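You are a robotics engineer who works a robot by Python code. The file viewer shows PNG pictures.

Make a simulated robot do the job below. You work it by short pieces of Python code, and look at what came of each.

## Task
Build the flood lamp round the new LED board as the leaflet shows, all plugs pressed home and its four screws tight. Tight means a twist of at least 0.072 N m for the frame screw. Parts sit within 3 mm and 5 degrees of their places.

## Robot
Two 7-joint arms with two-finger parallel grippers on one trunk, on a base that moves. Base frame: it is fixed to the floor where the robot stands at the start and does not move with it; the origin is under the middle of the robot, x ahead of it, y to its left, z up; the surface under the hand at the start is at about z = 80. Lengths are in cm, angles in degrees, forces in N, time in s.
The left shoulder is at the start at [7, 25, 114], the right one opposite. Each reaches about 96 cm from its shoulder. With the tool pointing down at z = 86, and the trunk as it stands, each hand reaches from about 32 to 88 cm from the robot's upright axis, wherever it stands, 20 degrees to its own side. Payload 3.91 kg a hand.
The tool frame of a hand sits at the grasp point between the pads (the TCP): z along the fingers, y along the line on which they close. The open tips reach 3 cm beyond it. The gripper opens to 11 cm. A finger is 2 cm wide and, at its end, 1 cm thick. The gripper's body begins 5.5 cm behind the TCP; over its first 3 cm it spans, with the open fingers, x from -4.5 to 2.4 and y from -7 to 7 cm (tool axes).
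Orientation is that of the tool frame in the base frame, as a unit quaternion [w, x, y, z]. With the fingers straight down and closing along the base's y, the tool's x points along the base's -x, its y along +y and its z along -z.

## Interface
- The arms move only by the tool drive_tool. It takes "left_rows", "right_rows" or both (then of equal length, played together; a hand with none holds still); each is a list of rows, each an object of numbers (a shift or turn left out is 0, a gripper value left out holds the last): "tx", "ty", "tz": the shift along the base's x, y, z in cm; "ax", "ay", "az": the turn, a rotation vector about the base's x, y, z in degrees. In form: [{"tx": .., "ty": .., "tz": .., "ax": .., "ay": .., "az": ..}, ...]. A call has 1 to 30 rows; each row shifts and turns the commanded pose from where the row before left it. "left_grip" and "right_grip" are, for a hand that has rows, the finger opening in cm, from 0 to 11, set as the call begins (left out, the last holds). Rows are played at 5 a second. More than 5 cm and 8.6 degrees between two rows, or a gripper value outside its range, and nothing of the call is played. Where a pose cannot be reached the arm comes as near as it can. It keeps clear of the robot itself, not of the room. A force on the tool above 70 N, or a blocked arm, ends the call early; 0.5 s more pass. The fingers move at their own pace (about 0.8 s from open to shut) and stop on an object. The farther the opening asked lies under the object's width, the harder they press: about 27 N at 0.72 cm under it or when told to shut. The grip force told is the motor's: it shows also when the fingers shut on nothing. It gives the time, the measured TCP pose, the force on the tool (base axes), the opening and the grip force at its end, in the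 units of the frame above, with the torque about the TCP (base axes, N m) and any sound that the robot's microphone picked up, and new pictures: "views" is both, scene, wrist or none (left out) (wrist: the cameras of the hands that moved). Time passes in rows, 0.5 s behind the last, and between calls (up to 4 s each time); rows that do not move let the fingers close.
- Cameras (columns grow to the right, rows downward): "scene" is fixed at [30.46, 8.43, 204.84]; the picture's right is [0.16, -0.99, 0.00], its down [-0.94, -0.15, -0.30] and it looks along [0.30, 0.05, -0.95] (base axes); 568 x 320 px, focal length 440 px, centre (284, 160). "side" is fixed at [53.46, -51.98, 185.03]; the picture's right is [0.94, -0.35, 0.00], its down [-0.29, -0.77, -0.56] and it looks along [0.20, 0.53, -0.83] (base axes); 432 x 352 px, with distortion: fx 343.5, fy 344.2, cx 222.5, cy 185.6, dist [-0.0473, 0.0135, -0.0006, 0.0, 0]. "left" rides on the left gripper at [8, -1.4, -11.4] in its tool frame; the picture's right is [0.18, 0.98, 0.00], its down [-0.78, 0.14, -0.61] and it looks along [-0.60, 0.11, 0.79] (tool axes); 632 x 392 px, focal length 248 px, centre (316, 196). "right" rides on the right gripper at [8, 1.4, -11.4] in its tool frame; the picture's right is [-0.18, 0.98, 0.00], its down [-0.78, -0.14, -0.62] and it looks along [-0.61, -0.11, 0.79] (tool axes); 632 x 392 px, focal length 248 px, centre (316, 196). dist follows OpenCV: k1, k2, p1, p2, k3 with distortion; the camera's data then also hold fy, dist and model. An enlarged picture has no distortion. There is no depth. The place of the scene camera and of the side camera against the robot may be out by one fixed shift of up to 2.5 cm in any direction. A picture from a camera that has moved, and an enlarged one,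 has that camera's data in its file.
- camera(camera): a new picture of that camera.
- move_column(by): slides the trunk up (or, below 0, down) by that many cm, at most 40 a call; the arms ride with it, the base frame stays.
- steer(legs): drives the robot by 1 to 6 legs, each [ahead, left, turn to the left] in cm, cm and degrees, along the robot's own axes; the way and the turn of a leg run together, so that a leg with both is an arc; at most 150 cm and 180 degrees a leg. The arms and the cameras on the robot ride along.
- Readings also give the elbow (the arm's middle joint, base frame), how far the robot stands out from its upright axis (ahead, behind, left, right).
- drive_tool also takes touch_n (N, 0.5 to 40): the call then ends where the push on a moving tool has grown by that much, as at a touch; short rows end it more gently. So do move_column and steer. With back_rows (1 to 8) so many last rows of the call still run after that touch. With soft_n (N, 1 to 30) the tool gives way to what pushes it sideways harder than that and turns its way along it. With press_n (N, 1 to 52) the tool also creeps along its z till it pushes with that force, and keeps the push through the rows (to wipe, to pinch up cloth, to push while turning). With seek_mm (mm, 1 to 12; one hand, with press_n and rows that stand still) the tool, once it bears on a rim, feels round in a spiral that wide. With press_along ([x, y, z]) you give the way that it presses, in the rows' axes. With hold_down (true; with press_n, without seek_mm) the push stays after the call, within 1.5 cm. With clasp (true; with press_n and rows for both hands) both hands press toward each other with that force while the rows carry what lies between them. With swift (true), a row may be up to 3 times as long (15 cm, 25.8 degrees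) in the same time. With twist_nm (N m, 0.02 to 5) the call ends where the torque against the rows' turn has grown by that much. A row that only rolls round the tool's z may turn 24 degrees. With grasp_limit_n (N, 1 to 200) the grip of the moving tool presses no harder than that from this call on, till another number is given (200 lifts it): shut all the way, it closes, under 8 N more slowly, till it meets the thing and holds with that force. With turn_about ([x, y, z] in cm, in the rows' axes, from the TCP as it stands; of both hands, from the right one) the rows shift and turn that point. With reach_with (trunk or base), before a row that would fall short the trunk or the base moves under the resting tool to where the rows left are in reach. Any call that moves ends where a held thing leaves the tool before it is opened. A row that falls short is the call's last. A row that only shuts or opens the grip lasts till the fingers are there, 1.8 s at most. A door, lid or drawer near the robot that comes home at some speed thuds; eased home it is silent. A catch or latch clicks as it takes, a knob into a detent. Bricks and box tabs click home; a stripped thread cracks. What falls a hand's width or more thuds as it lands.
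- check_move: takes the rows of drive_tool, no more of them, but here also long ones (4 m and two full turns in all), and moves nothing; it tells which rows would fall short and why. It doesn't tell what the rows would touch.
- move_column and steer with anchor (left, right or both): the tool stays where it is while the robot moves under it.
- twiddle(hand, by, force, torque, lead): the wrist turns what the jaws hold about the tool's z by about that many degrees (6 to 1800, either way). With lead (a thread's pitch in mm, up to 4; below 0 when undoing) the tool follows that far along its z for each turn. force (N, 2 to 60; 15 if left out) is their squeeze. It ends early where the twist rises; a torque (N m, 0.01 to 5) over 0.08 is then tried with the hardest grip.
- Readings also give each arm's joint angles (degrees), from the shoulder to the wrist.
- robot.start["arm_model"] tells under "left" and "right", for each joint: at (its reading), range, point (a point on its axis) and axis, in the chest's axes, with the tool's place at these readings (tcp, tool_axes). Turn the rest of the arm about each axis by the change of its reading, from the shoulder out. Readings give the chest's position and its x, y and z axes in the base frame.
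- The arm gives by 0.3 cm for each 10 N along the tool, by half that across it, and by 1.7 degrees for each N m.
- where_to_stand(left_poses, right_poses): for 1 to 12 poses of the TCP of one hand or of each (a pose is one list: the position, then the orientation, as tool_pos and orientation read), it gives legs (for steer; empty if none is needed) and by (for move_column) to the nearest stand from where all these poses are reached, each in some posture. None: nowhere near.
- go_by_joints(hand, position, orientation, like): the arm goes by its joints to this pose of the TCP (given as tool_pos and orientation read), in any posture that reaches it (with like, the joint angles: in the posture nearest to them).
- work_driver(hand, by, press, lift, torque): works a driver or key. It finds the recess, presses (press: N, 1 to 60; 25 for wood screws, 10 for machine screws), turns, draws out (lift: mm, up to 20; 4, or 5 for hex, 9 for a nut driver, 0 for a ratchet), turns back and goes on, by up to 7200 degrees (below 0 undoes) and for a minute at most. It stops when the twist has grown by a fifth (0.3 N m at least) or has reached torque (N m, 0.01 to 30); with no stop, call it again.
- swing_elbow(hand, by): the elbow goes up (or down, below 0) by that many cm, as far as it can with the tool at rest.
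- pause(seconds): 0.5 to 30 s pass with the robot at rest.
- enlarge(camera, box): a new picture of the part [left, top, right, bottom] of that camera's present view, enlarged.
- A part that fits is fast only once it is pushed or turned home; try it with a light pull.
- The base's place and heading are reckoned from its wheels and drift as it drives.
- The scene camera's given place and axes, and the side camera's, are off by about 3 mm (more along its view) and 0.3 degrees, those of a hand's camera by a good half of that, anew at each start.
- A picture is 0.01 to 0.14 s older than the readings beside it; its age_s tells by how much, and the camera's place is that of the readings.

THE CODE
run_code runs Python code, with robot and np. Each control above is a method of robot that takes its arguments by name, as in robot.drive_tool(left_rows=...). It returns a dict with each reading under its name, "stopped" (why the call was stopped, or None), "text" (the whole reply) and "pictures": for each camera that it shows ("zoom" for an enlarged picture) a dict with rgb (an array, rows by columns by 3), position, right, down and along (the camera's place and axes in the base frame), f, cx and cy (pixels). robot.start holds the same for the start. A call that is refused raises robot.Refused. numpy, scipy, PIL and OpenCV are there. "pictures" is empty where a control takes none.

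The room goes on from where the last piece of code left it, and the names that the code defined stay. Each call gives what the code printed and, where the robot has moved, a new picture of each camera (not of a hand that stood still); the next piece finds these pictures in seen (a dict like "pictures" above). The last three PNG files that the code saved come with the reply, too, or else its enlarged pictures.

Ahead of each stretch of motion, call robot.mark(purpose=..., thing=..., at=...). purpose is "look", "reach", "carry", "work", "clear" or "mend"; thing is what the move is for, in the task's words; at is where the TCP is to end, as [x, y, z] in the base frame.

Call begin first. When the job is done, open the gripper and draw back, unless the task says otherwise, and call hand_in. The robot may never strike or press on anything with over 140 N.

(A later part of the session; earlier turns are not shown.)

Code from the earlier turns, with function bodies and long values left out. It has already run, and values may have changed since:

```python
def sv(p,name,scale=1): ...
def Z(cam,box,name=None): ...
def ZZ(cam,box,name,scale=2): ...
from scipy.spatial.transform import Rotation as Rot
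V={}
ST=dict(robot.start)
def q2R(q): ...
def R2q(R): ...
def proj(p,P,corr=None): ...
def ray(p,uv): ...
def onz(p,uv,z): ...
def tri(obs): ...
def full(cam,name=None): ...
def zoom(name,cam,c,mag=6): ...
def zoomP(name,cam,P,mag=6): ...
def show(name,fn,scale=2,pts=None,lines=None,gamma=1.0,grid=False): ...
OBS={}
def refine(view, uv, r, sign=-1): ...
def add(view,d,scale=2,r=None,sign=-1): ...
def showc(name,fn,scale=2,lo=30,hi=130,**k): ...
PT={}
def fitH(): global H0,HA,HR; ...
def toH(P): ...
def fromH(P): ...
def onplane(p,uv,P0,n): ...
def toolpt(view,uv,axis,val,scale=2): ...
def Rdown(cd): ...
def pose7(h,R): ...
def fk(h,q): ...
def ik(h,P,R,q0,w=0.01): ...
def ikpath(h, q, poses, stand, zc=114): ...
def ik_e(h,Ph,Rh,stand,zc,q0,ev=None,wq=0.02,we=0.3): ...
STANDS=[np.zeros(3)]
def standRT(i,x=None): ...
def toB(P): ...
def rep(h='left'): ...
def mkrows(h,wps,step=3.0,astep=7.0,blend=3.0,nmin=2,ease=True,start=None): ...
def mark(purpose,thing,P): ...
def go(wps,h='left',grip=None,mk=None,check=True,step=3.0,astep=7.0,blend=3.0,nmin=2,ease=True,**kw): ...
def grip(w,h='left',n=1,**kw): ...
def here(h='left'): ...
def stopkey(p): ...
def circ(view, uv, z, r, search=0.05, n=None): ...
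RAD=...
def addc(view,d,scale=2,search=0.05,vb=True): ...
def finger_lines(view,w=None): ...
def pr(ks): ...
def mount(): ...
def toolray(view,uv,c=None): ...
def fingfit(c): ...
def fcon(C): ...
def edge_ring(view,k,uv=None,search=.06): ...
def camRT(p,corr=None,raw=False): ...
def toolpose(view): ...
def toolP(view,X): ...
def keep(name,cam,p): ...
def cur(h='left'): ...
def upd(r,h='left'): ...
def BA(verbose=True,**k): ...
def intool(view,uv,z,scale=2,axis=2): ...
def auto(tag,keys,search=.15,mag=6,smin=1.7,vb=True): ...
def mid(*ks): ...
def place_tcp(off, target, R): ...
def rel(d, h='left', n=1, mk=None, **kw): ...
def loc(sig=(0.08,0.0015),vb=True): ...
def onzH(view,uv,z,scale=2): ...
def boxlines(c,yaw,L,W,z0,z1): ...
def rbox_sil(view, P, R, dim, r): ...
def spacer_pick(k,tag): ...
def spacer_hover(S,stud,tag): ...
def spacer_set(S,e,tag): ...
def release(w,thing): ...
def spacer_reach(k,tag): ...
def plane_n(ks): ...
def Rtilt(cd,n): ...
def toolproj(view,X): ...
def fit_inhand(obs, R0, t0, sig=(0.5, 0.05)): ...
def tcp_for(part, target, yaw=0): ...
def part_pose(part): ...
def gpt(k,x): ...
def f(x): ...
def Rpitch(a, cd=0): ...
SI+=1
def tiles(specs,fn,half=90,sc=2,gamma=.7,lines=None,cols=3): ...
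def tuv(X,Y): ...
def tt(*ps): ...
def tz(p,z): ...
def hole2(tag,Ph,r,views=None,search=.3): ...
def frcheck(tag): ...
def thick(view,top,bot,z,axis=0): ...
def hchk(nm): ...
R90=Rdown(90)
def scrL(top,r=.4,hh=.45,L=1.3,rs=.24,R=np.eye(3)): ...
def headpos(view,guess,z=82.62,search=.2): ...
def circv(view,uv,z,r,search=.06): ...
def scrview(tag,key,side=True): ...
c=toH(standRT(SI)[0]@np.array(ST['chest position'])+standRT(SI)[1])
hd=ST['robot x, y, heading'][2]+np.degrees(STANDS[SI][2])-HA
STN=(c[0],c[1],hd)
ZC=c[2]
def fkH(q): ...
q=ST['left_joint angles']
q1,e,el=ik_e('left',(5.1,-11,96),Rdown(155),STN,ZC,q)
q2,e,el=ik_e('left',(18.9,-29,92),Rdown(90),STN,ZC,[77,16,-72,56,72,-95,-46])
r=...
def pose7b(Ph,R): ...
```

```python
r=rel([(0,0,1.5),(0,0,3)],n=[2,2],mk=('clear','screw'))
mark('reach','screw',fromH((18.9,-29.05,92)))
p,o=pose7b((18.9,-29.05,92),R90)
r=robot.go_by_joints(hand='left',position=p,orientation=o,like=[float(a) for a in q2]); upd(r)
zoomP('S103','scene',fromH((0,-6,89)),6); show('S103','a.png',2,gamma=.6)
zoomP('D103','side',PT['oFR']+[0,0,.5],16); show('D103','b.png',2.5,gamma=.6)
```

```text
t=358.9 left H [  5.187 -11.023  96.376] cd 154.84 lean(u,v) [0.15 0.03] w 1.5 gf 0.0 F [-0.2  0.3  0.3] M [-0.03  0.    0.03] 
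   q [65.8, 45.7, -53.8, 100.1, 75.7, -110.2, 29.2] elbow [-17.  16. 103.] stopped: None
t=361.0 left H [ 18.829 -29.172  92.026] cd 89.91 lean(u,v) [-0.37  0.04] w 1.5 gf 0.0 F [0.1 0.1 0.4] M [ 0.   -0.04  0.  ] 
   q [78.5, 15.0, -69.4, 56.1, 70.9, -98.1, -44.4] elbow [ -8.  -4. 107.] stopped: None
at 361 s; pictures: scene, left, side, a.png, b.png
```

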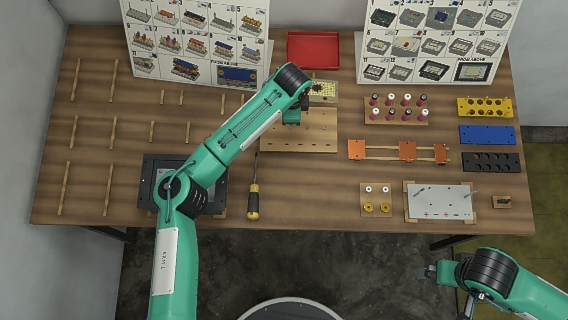

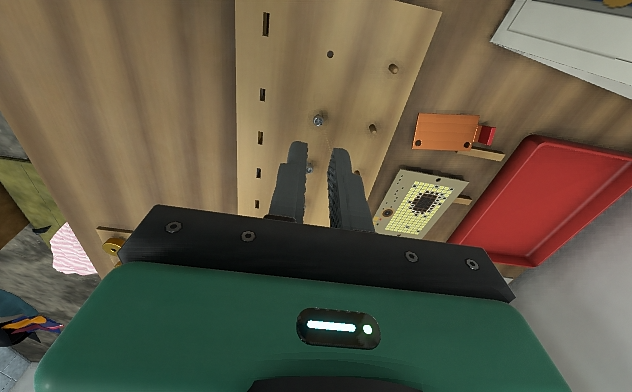

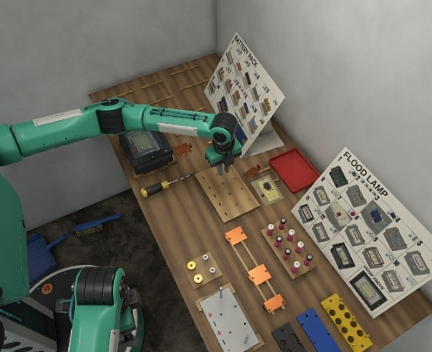

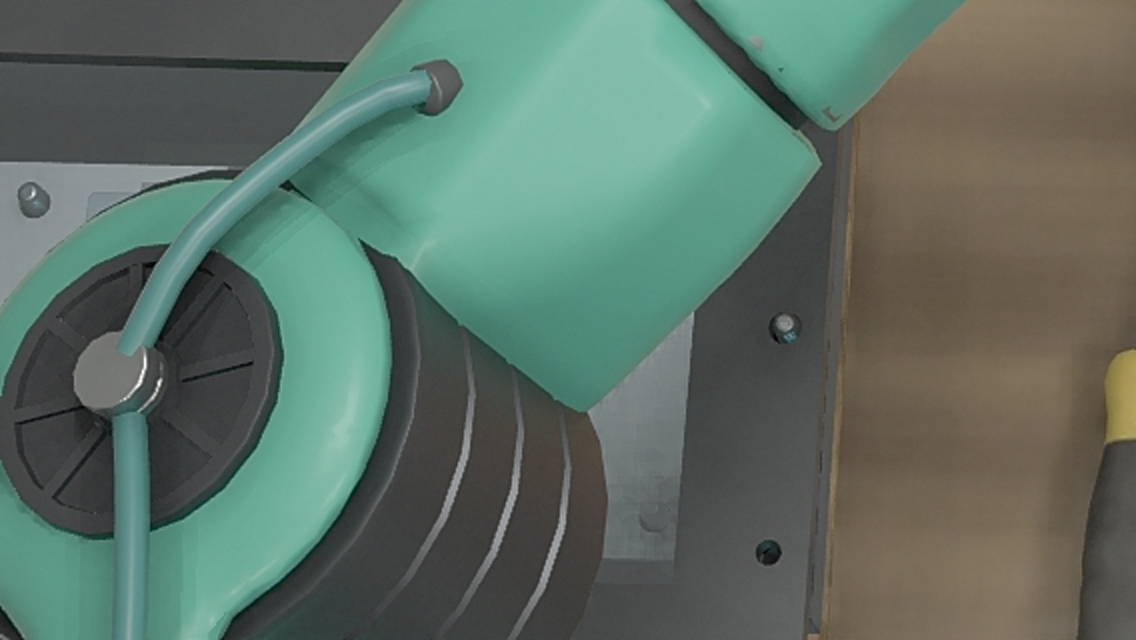

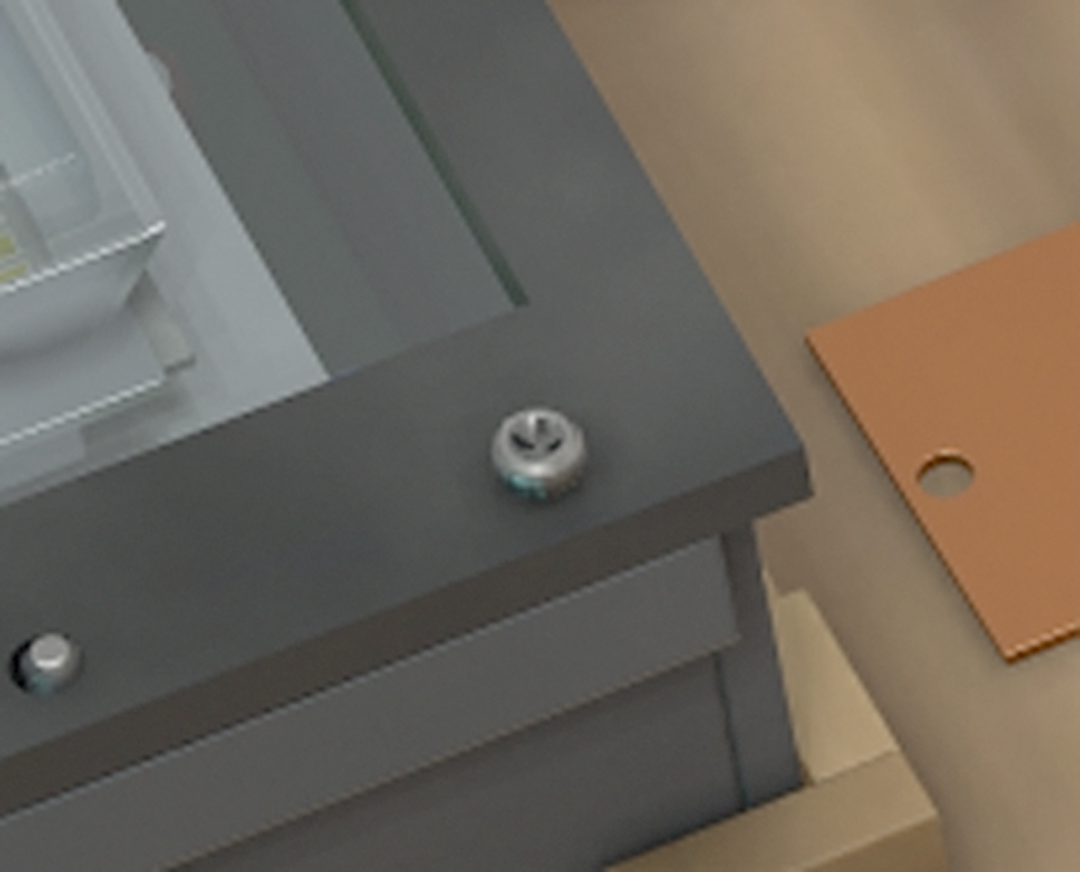

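```python
P,e=tri([('L102s',np.array((620,507))/2),('D103',np.array((537,433))/2.5)]); print('head',toH(P).round(3),e.round(3))
P,e=tri([('L101s',np.array((615,540))/2),('D101s',np.array((543,387))/2.5)]); print('head before',toH(P).round(3),e.round(3))
for z in (89.3,89.4,89.5,89.6): print(z,onzH('D103',(537,433),z,2.5).round(2))
print('corner now/before',onzH('D103',(803,446),88.79,2.5).round(3),onzH('D101s',(817,438),88.79,2.5).round(3))
print('pin now/before',onzH('D103',(50,648),89.0,2.5).round(3),onzH('D101s',(54,645),89.0,2.5).round(3))
hole2('n103NR',(-5.2,-10.9,88.79),.285,search=.2)
hole2('n103FL',(5.3,10.9,88.79),.285,search=.25)
hole2('n103NL',(-5.1,10.9,88.79),.285,search=.25)
hchk('S103')
zoomP('S103l','scene',fromH((0,10,89)),6); show('S103l','a.png',2,gamma=.6)
zoomP('D103l','side',fromH((0,0,89)),6); show('D103l','b.png',2.5,gamma=.6)
```

```text
head [  5.184 -10.908  89.296] [0.084 0.084]
head before [  5.401 -10.773  89.815] [0.036 0.036]
89.3 [  5.26 -10.86  89.3 ]
89.4 [  5.24 -10.94  89.4 ]
89.5 [  5.22 -11.02  89.5 ]
89.6 [  5.2  -11.11  89.6 ]
corner now/before [  7.633 -11.831  88.79 ] [  7.798 -11.802  88.79 ]
pin now/before [  0.045 -10.88   89.   ] [  0.094 -10.863  89.   ]
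    scene r0.29 s2.3    side r0.28 s2.3  n103NR [ -5.211 -10.848  88.777] [0.005 0.005]
    scene r0.28 s2.2    side r0.24 s1.1  n103FL [ 5.047 10.599 89.5  ] [0.079 0.079]
    scene r0.29 s2.3    side r0.31 s0.2  n103NL [-5.024 10.908 88.95 ] [0.054 0.054]
pin [  0.035 -10.923  89.   ] tNR [-3.536 -7.654 85.66 ]
at 361 s; pictures: a.png, b.png
```

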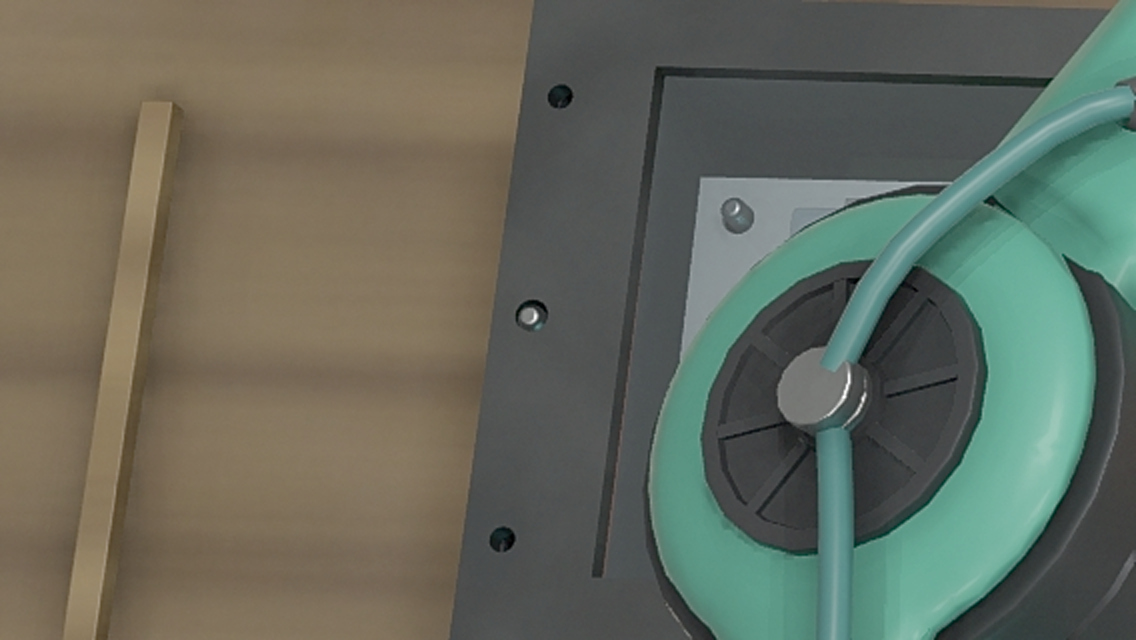

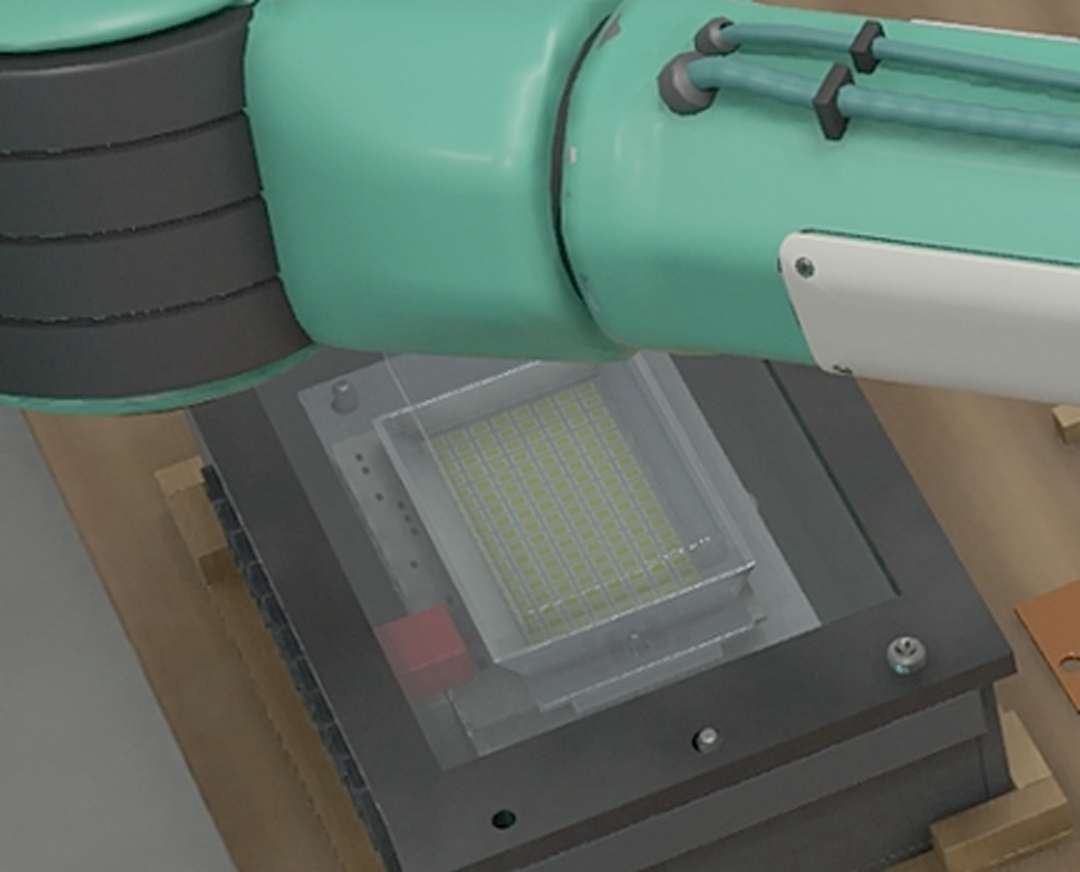

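```python
def sc1(nm,Ph,r,search=.15):
    u,rr,s=circ(nm,proj(V[nm],fromH(Ph)),Ph[2],r,search); return toH(onz(V[nm],u,Ph[2])).round(3),round(rr,2),round(s,1)
for k,Ph,r in [('FL',(5.3,10.9,88.79),.285),('NL',(-5.1,10.9,88.79),.285),('ML',(0.1,10.9,88.79),.37),('pL',(0.08,10.9,89.0),.16),('tFL',(3.67,7.6,85.66),.145)]:
    print(k,sc1('S103l',Ph,r,.2))
print('before: FL',sc1('f94FL_scene',(5.3,10.9,88.79),.285),'tFL',sc1('S73',(3.67,7.6,85.66),.145,.1),'pL',sc1('S73',(0.08,10.9,89.0),.16,.1))
print('NR',sc1('S103',(-5.2,-10.85,88.79),.285),'before',sc1('f94NR_scene',(-5.06,-10.9,88.79),.285),'pR',sc1('S103',(0.05,-10.9,89.0),.16,.1))
zoom('L103s','left',(317,125),10); hp=headpos('L103s',fromH((18.85,-29.08,82.62))); show('L103s','a.png',2,gamma=.7)
```

```text
FL (array([ 5.351, 10.864, 88.79 ]), np.float64(0.29), np.float64(2.4))
NL (array([-5.041, 10.943, 88.79 ]), np.float64(0.29), np.float64(2.4))
ML (array([ 0.151, 10.909, 88.79 ]), np.float64(0.37), np.float64(2.1))
pL (array([ 0.082, 10.877, 89.   ]), np.float64(0.18), np.float64(3.2))
tFL (array([ 3.649,  7.535, 85.66 ]), np.float64(0.16), np.float64(1.9))
before: FL (array([ 5.3  , 10.909, 88.79 ]), np.float64(0.28), np.float64(2.3)) tFL (array([ 3.642,  7.481, 85.66 ]), np.float64(0.12), np.float64(1.8)) pL (array([ 0.071, 10.857, 89.   ]), np.float64(0.18), np.float64(1.8))
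NR (array([ -5.211, -10.86 ,  88.79 ]), np.float64(0.29), np.float64(2.3)) before (array([ -5.062, -10.91 ,  88.79 ]), np.float64(0.28), np.float64(2.7)) pR (array([  0.04 , -10.916,  89.   ]), np.float64(0.18), np.float64(2.5))
head [ 18.819 -29.095  82.62 ] r0.28 s1.5 [656. 326.]
at 361 s; pictures: a.png
```

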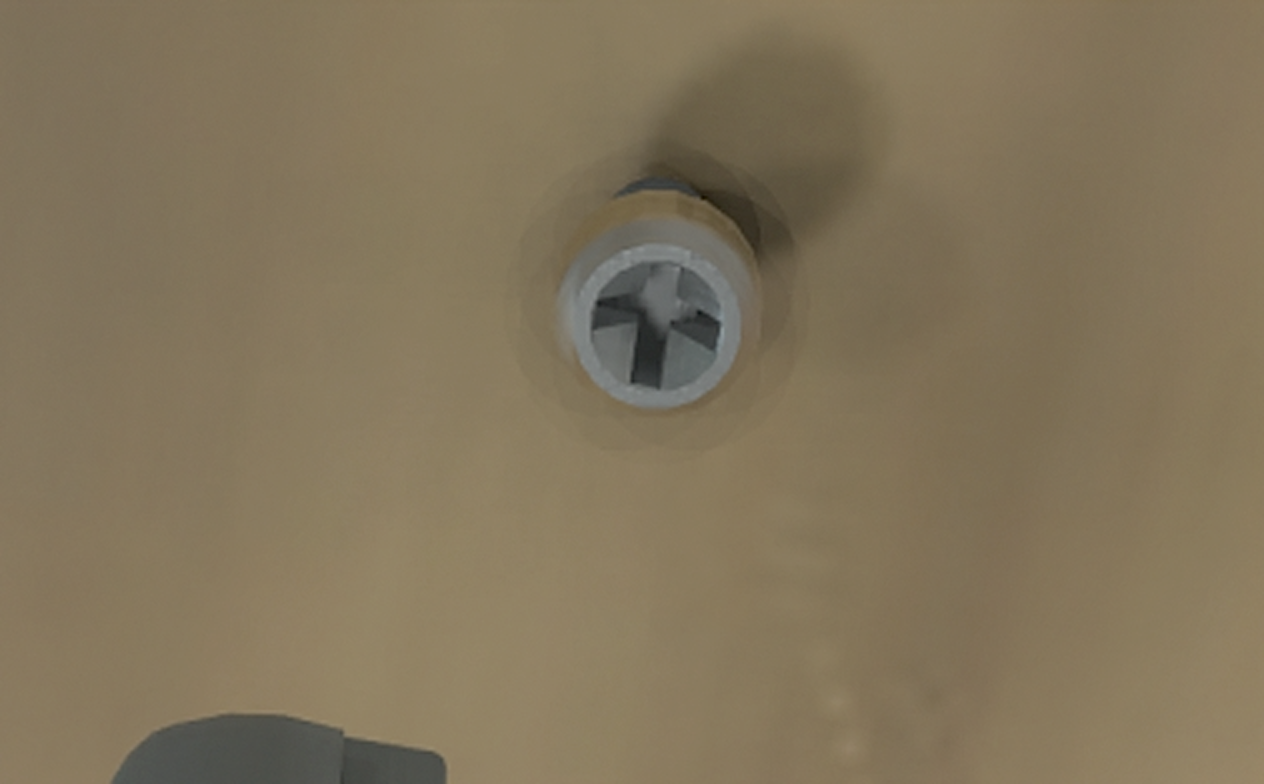

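```python
for k,p in dict(oNR=(-5.211,-10.855),oFR=(5.18,-10.93),oFL=(5.351,10.864),oNL=(-5.041,10.943)).items():
    PT[k]=fromH((*p,88.79)); OBS[k]={}
for k,p in dict(oML=(0.151,10.909),oMR=(-0.015,-10.895)).items():
    PT[k]=fromH((*p,88.79)); OBS[k]={}; RAD[k]=.37
r=go([((hp[0],hp[1],86.5),R90),((hp[0],hp[1],85.0),R90)],mk=('reach','screw'),step=1.5,blend=.3)
zoom('L104s','left',(319,163),10); hp2=headpos('L104s',fromH(hp)); it=cur()[1].T@(fromH(hp2)-cur()[0]); print('in tool',it)
show('L104s','a.png',2,gamma=.7)
```

```text
t=362.7 left H [ 18.805 -29.01   84.785] cd 90.04 lean(u,v) [0.07 0.17] w 1.5 gf 0.0 F [ 0.6 -0.2  0.5] M [-0.01  0.03  0.01] 
   q [73.3, 14.5, -70.5, 54.5, 67.7, -92.3, -45.5] elbow [ -9.  -4. 103.] stopped: None
head [ 18.798 -28.988  82.62 ] r0.28 s0.9 [604. 451.]
in tool [ 0.015 -0.01   2.165]
at 363 s; pictures: scene, left, side, a.png
```

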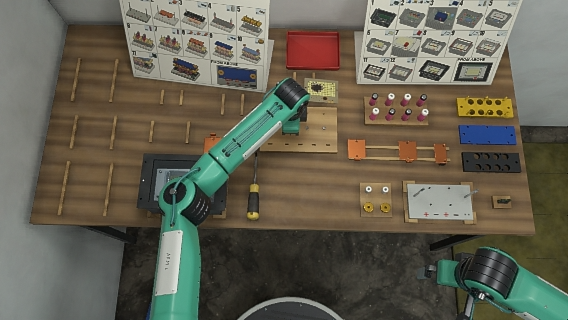

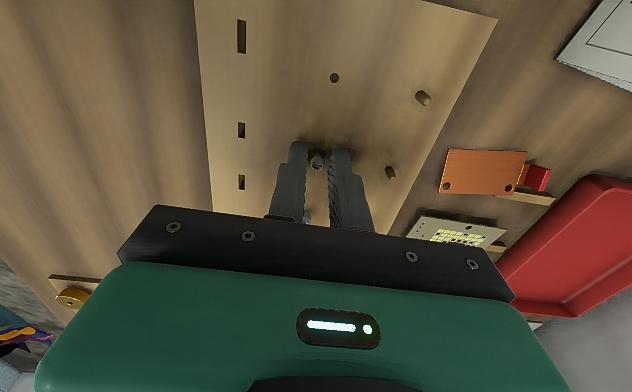

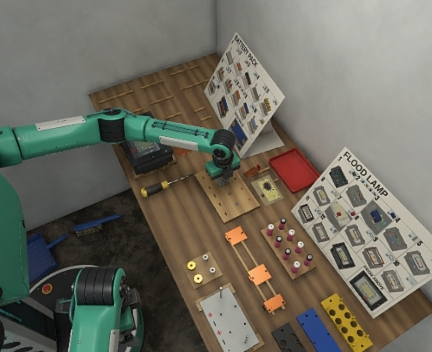

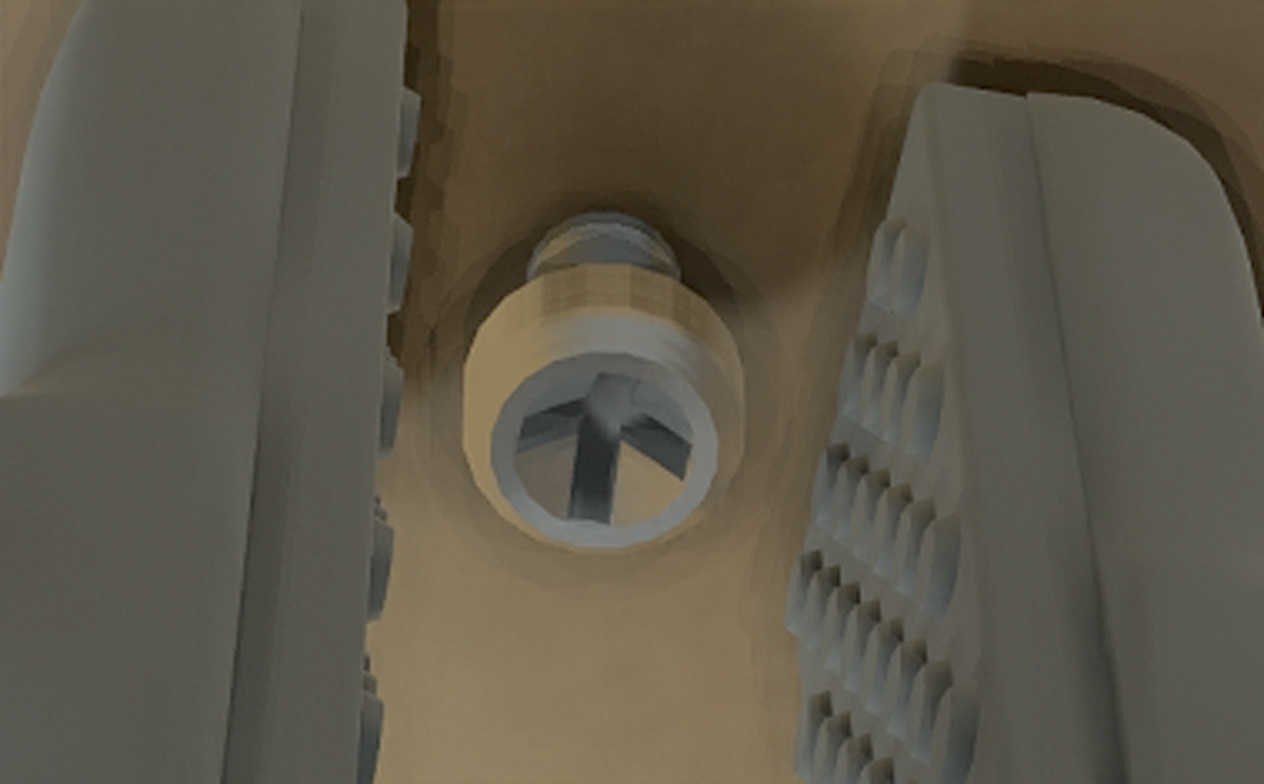

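```python
r=rel([(0,0,0.3)],n=1,mk=('reach','screw')); grip(0)
zoom('L105s','left',(319,163),10); hp2=headpos('L105s',fromH(hp)); it=cur()[1].T@(fromH(hp2)-cur()[0]); print('in tool',it)
P=here(); o=toH(PT['oNL'])
r=go([(P+[0,0,4],R90),((14,-22,95.5),R90),((o[0],o[1],95.8),R90),((o[0],o[1],93.6),R90)],mk=('carry','screw'),step=2.4,blend=[1.5,3,1,1])
TIP=it+[0,0,1.69]
auto('L106','oNL oML oFL oNR',search=.25); scrview('106s','oNL')
```

```text
t=363.2 left H [ 18.879 -29.079  85.188] cd 90.09 lean(u,v) [0.19 0.18] w 1.5 gf 0.1 F [ 0.  -0.6  1. ] M [ 0.    0.01 -0.01] 
   q [74.2, 14.8, -71.9, 54.8, 69.1, -92.0, -45.0] elbow [ -9.  -4. 104.] stopped: None
  extra: {'left_mean force': [0.19, 0.22, 0.41], 'right_mean force': [-0.43, -0.2, 0.21]}
t=363.8 left H [ 18.827 -28.985  85.197] cd 90.05 lean(u,v) [ 0.13 -0.26] w 0.81 gf 26.5 F [-0.6  0.2 -0.6] M [-0.01 -0.03 -0.02] 
   q [74.0, 15.0, -71.6, 54.9, 69.3, -91.8, -45.1] elbow [ -9.  -4. 104.] stopped: None
head [ 18.808 -29.063  82.62 ] r0.28 s0.9 [594. 406.]
in tool [-0.066 -0.024  2.577]
t=369.8 left H [-5.077 10.987 93.66 ] cd 89.99 lean(u,v) [0.03 0.27] w 0.81 gf 27.3 F [-0.4 -0.  -0.5] M [ 0.01 -0.01 -0.01] 
   q [59.7, 83.4, -59.4, 112.7, 86.8, -91.7, -53.8] elbow [-36.  31. 112.] stopped: None
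oNL -0.10,0.03 r0.26 s1.7; oML -0.10,-0.02 r0.37 s3.3; oFL -0.09,-0.02 r0.29 s3.2
tip-hole [-0.059 -0.001  0.603]
at 370 s; pictures: scene, left, side, a.png, b.png
```

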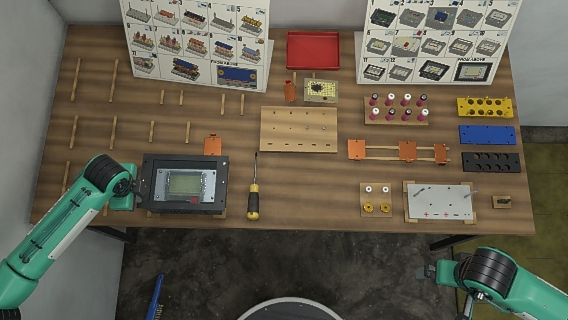

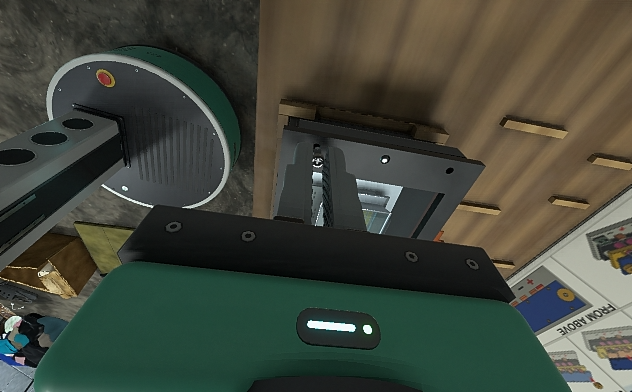

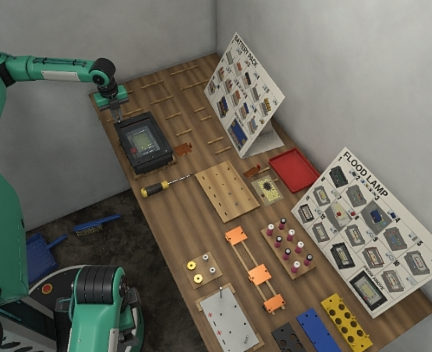

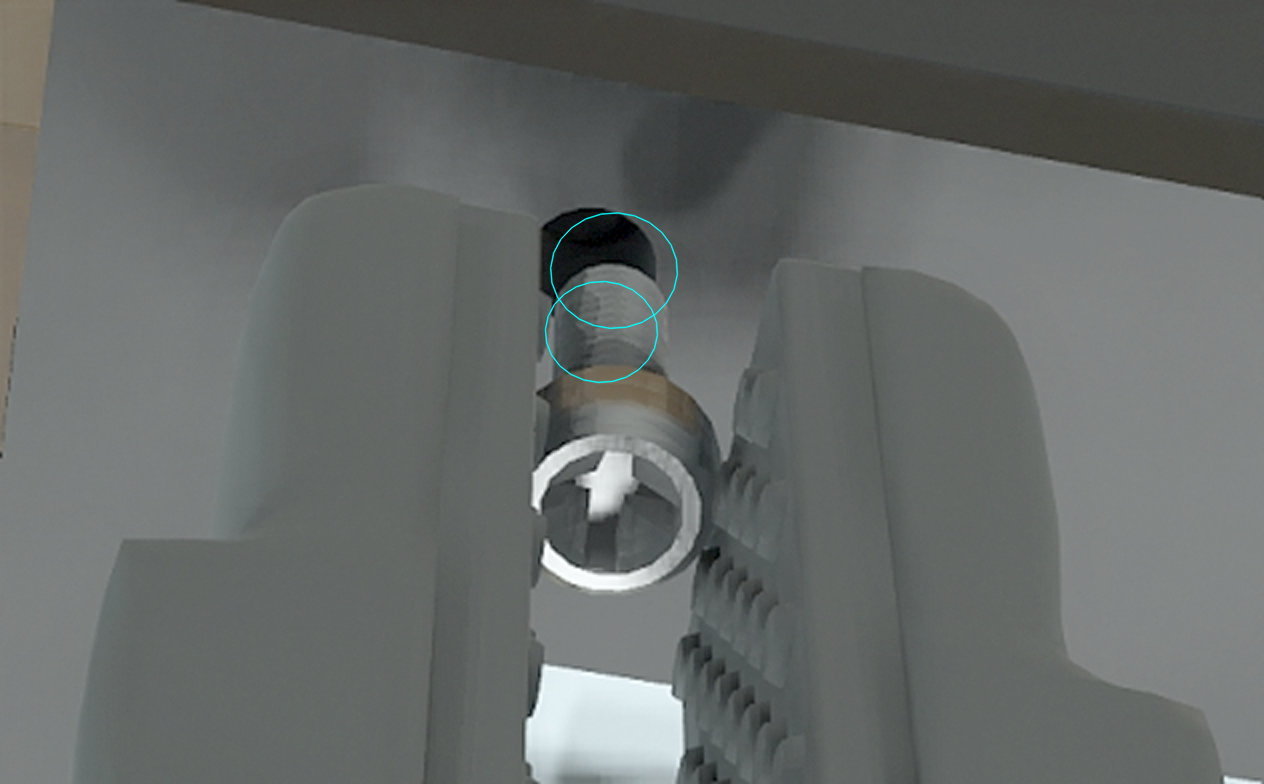

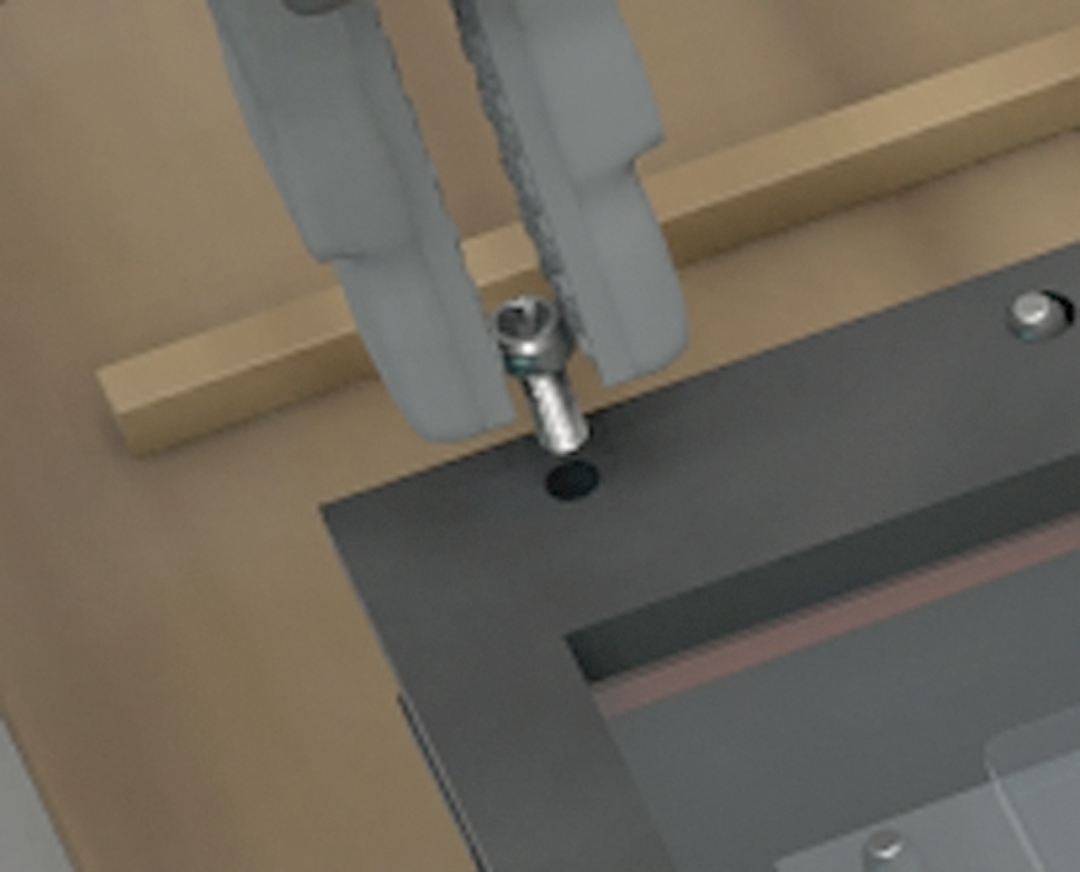

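```python
def tipfix(tag,key,tipL,tipD):
    global TIP
    hD=circv('D'+tag,proj(V['D'+tag],PT[key]),88.79,.285,.08)
    hP,e0=tri([('L'+tag,proj(V['L'+tag],PT[key])),('D'+tag,hD)])
    P,e=tri([('L'+tag,np.array(tipL)/2),('D'+tag,np.array(tipD)/2.5)]); TIP=cur()[1].T@(P-cur()[0])
    print('hole',toH(hP).round(3),e0.round(3),'tip',toH(P).round(3),e.round(3),'TIP',TIP.round(3),'tip-hole',(toH(P)-toH(hP)).round(3))
    return toH(P)-toH(hP)
OBS['oNL']={}; loc(); d=tipfix('106s','oNL',(610,315),(564,438)); print(proj(V['L106s'],PT['oNL'])*2)
```

```text
loc n 2 adj [ 0.084  0.029 -0.   ] [ 0.01 -0.02  0.02] rms 0.18
hole [-5.048 10.941 88.786] [0.008 0.008] tip [-4.982 11.014 89.321] [0.005 0.005] TIP [-0.013 -0.001  4.339] tip-hole [0.066 0.073 0.535]
[592.56  271.573]
at 370 s; pictures: none, as the robot has not moved
```

```python
r=rel([(-0.07,-0.07,-0.3),(0,0,-1.25)],n=[2,7],mk=('carry','screw'),touch_n=4)
auto('L107','oML oFL',search=.2); loc(); scrview('107s','oNL')
```

```text
extra: {'stopped in row 9 (left hand)': "the force on the tool changed by as much as was asked; the commanded pose now lies on the row's line, as far along as the tool got"}
t=372.4 left H [-5.06  10.928 92.282] cd 89.96 lean(u,v) [0.11 0.22] w 0.81 gf 26.7 F [ 0.6  0.3 -0.2] M [-0.01 -0.01  0.01] 
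   q [58.5, 83.3, -60.1, 112.6, 85.9, -90.0, -53.7] elbow [-36.  31. 112.] stopped: stopped in row 9 (left hand): the force on the tool changed by as much as was asked; the commanded pose now lies on the row's line, as far along as the tool got
oML -0.09,0.05 r0.37 s3.3; oFL -0.10,0.04 r0.29 s3.1
loc n 2 adj [ 0.065 -0.013  0.037] [-0.01 -0.02  0.02] rms 0.18
tip-hole [ 0.058 -0.036 -0.807]
at 372 s; pictures: scene, left, side, a.png, b.png
```

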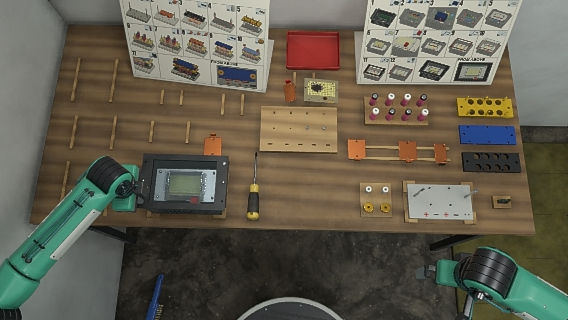

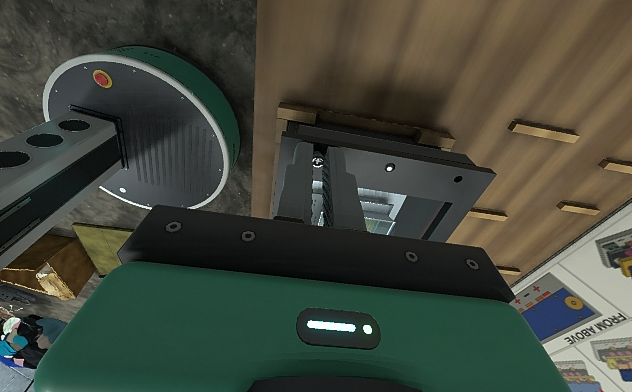

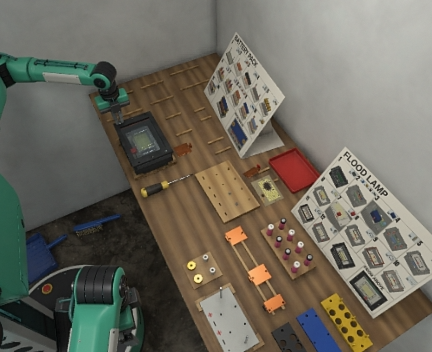

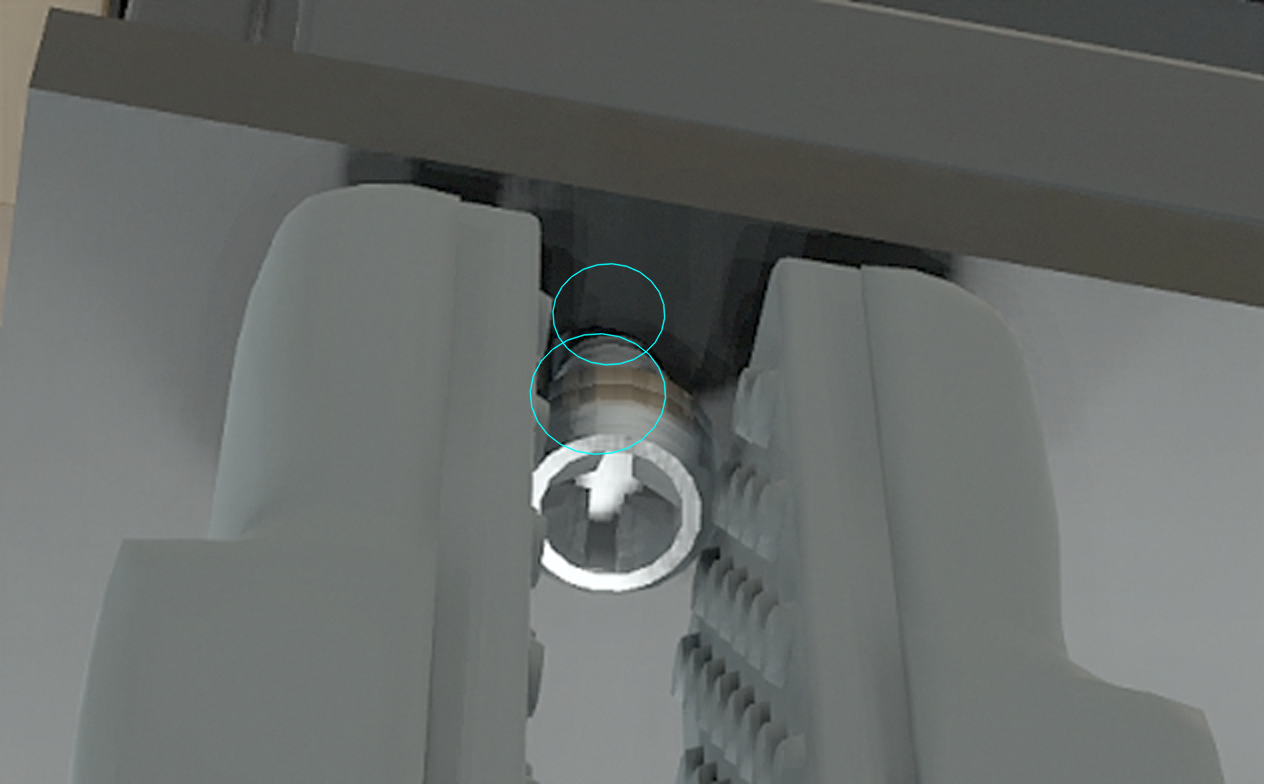

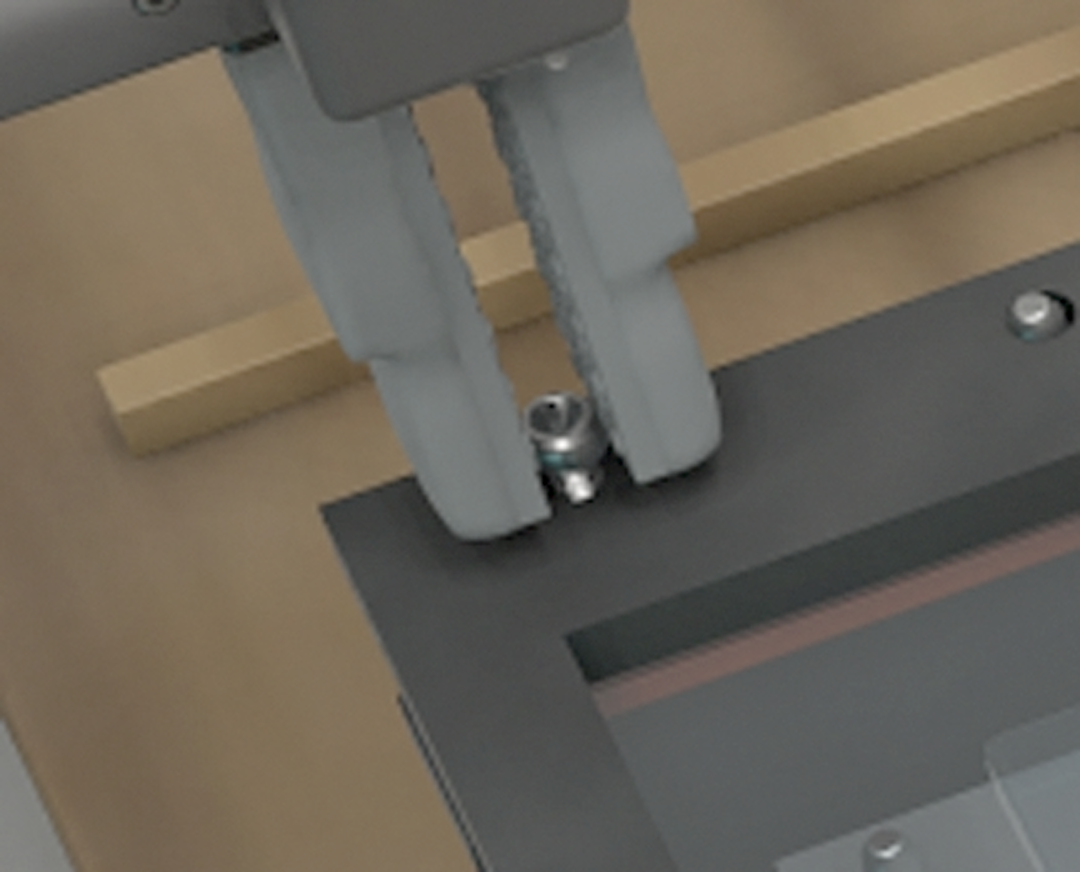

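```python
r=rel([(-0.13,0,0),(0,0,-0.35)],n=[2,3],mk=('carry','screw'),touch_n=5)
auto('L108','oML oFL',search=.2); scrview('108s','oNL')
zoomP('S108','scene',fromH((0,10,89)),6)
for k,Ph,rr in [('FL',(5.3,10.9,88.79),.285),('ML',(0.1,10.9,88.79),.37),('pL',(0.08,10.9,89.0),.16)]: print(k,sc1('S108',Ph,rr,.15))
```

```text
extra: {'stopped in row 5 (left hand)': "the force on the tool changed by as much as was asked; the commanded pose now lies on the row's line, as far along as the tool got"}
t=374.0 left H [-5.203 10.847 92.072] cd 89.95 lean(u,v) [0.04 0.21] w 0.81 gf 27.0 F [-0.7 -0.9 -0.1] M [-0.03 -0.02  0.  ] 
   q [58.1, 83.5, -60.2, 112.8, 85.8, -89.5, -53.7] elbow [-37.  31. 112.] stopped: stopped in row 5 (left hand): the force on the tool changed by as much as was asked; the commanded pose now lies on the row's line, as far along as the tool got
oML -0.09,-0.06 r0.37 s3.3; oFL -0.08,-0.06 r0.29 s3.1
tip-hole [-0.16  -0.093 -1.057]
FL (array([ 5.331, 10.883, 88.79 ]), np.float64(0.29), np.float64(2.4))
ML (array([ 0.145, 10.862, 88.79 ]), np.float64(0.34), np.float64(1.9))
pL (array([ 0.058, 10.884, 89.   ]), np.float64(0.18), np.float64(2.9))
at 374 s; pictures: scene, side, a.png, b.png
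```

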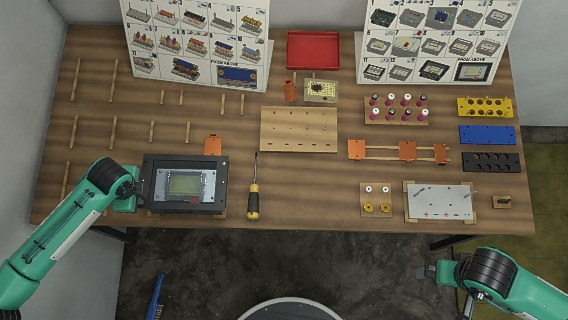

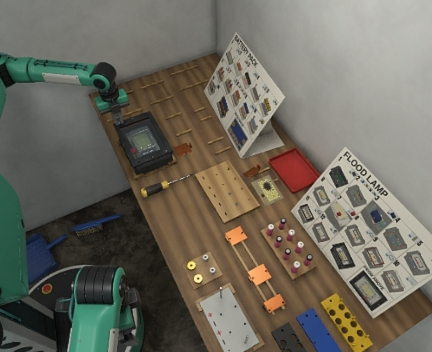

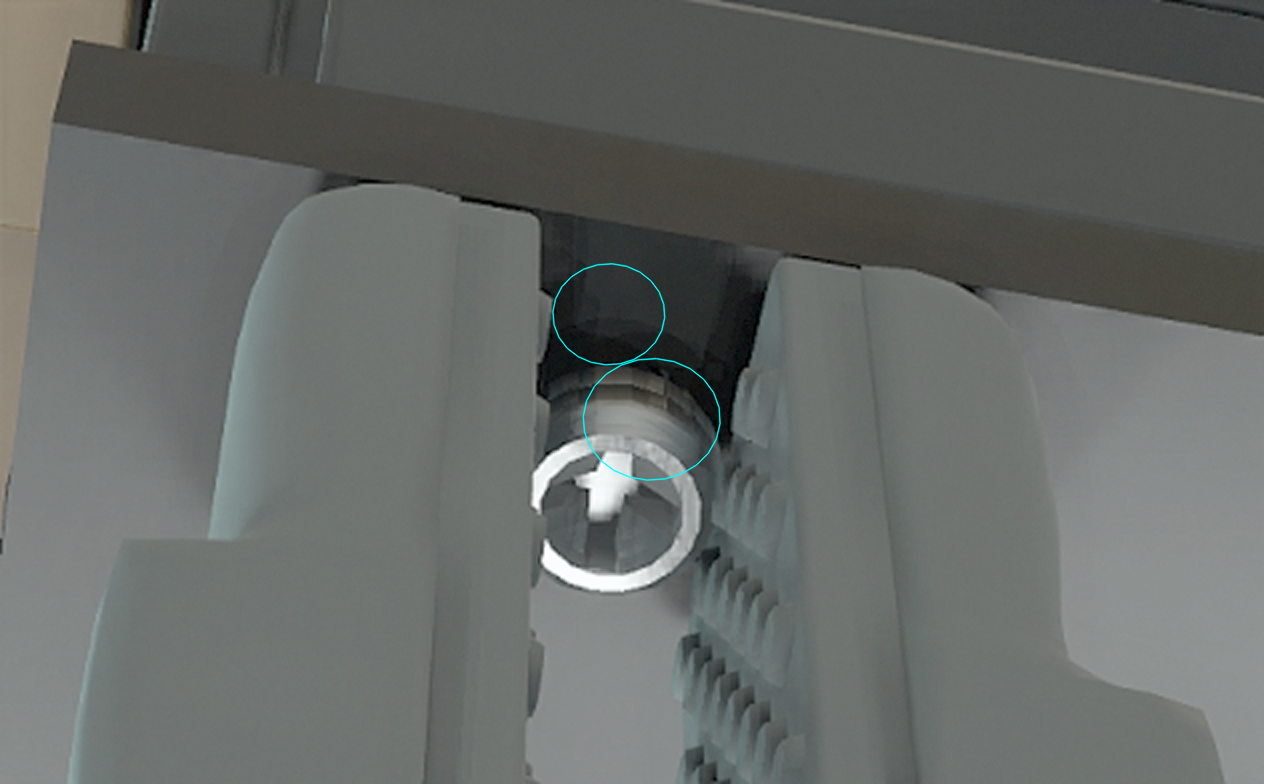

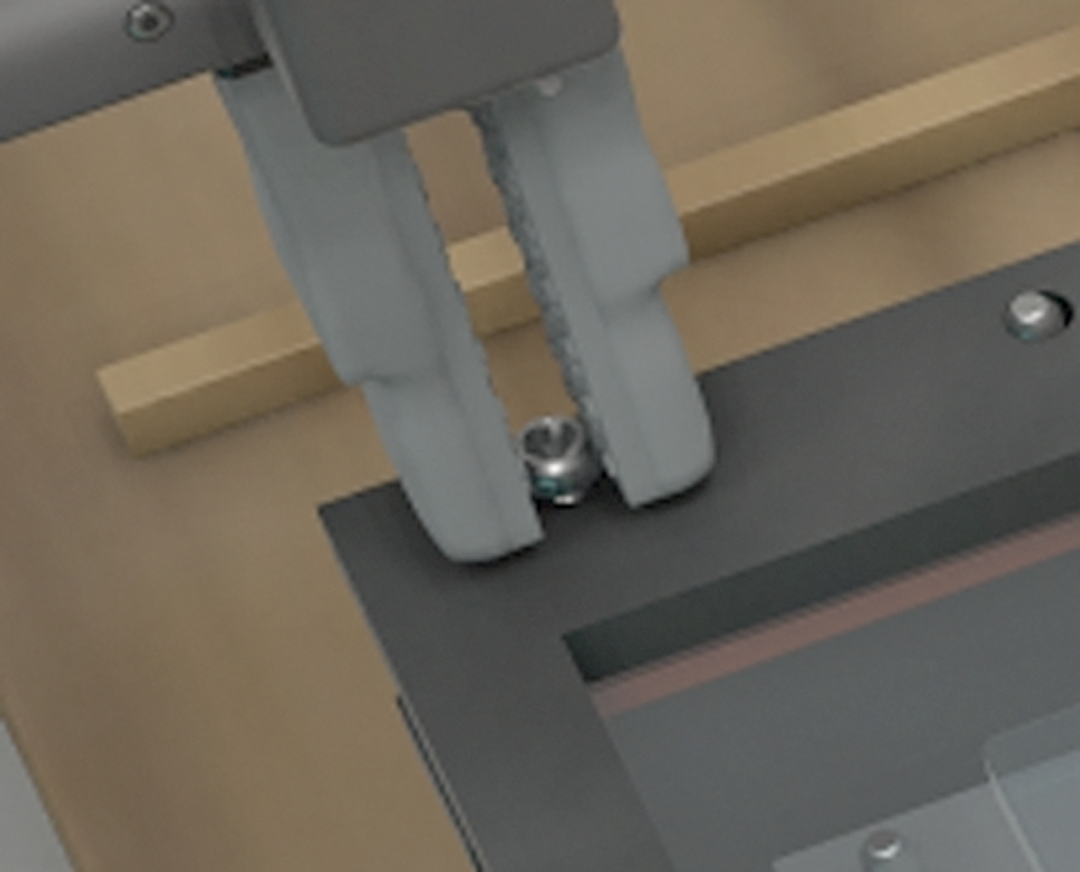

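```python
release(1.6,'screw')
P=here(); mark('clear','screw',fromH(P+[0,0,3]))
r=go([(P+[0,0,3.5],R90),((13,-24,94.5),R90),((18.82,-34.0,90),R90),((18.82,-34.0,87.2),R90)],mk=('reach','screw'),step=3.0,blend=[1.5,4,1.5,1])
zoom('L109s','left',(317,150),10); hp=headpos('L109s',fromH((18.82,-34.02,82.62)),search=.3); show('L109s','a.png',2,gamma=.7)
zoomP('S109','scene',fromH((0,10,89)),6); show('S109','b.png',2,gamma=.6)
```

```text
extra: {'left_mean force': [0.06, -0.48, -0.03], 'right_mean force': [-0.16, 0.02, 0.33]}
t=374.5 left H [-5.202 10.895 92.073] cd 89.95 lean(u,v) [-0.07  0.2 ] w 1.61 gf 0.2 F [-0.7 -0.2 -0.1] M [-0.03  0.    0.03] 
   q [58.1, 83.5, -60.2, 112.8, 85.9, -89.5, -53.7] elbow [-37.  31. 112.] stopped: None
t=380.1 left H [ 18.561 -34.244  87.055] cd 90.01 lean(u,v) [ 0.24 -0.21] w 1.61 gf 0.0 F [1.  0.1 0.1] M [ 0.01 -0.02 -0.01] 
   q [75.5, 8.4, -69.8, 49.7, 67.2, -93.4, -44.2] elbow [ -9.  -9. 105.] stopped: None
head [ 18.66  -34.301  82.62 ] r0.28 s0.9 [665. 393.]
at 380 s; pictures: scene, left, side, a.png, b.png
```

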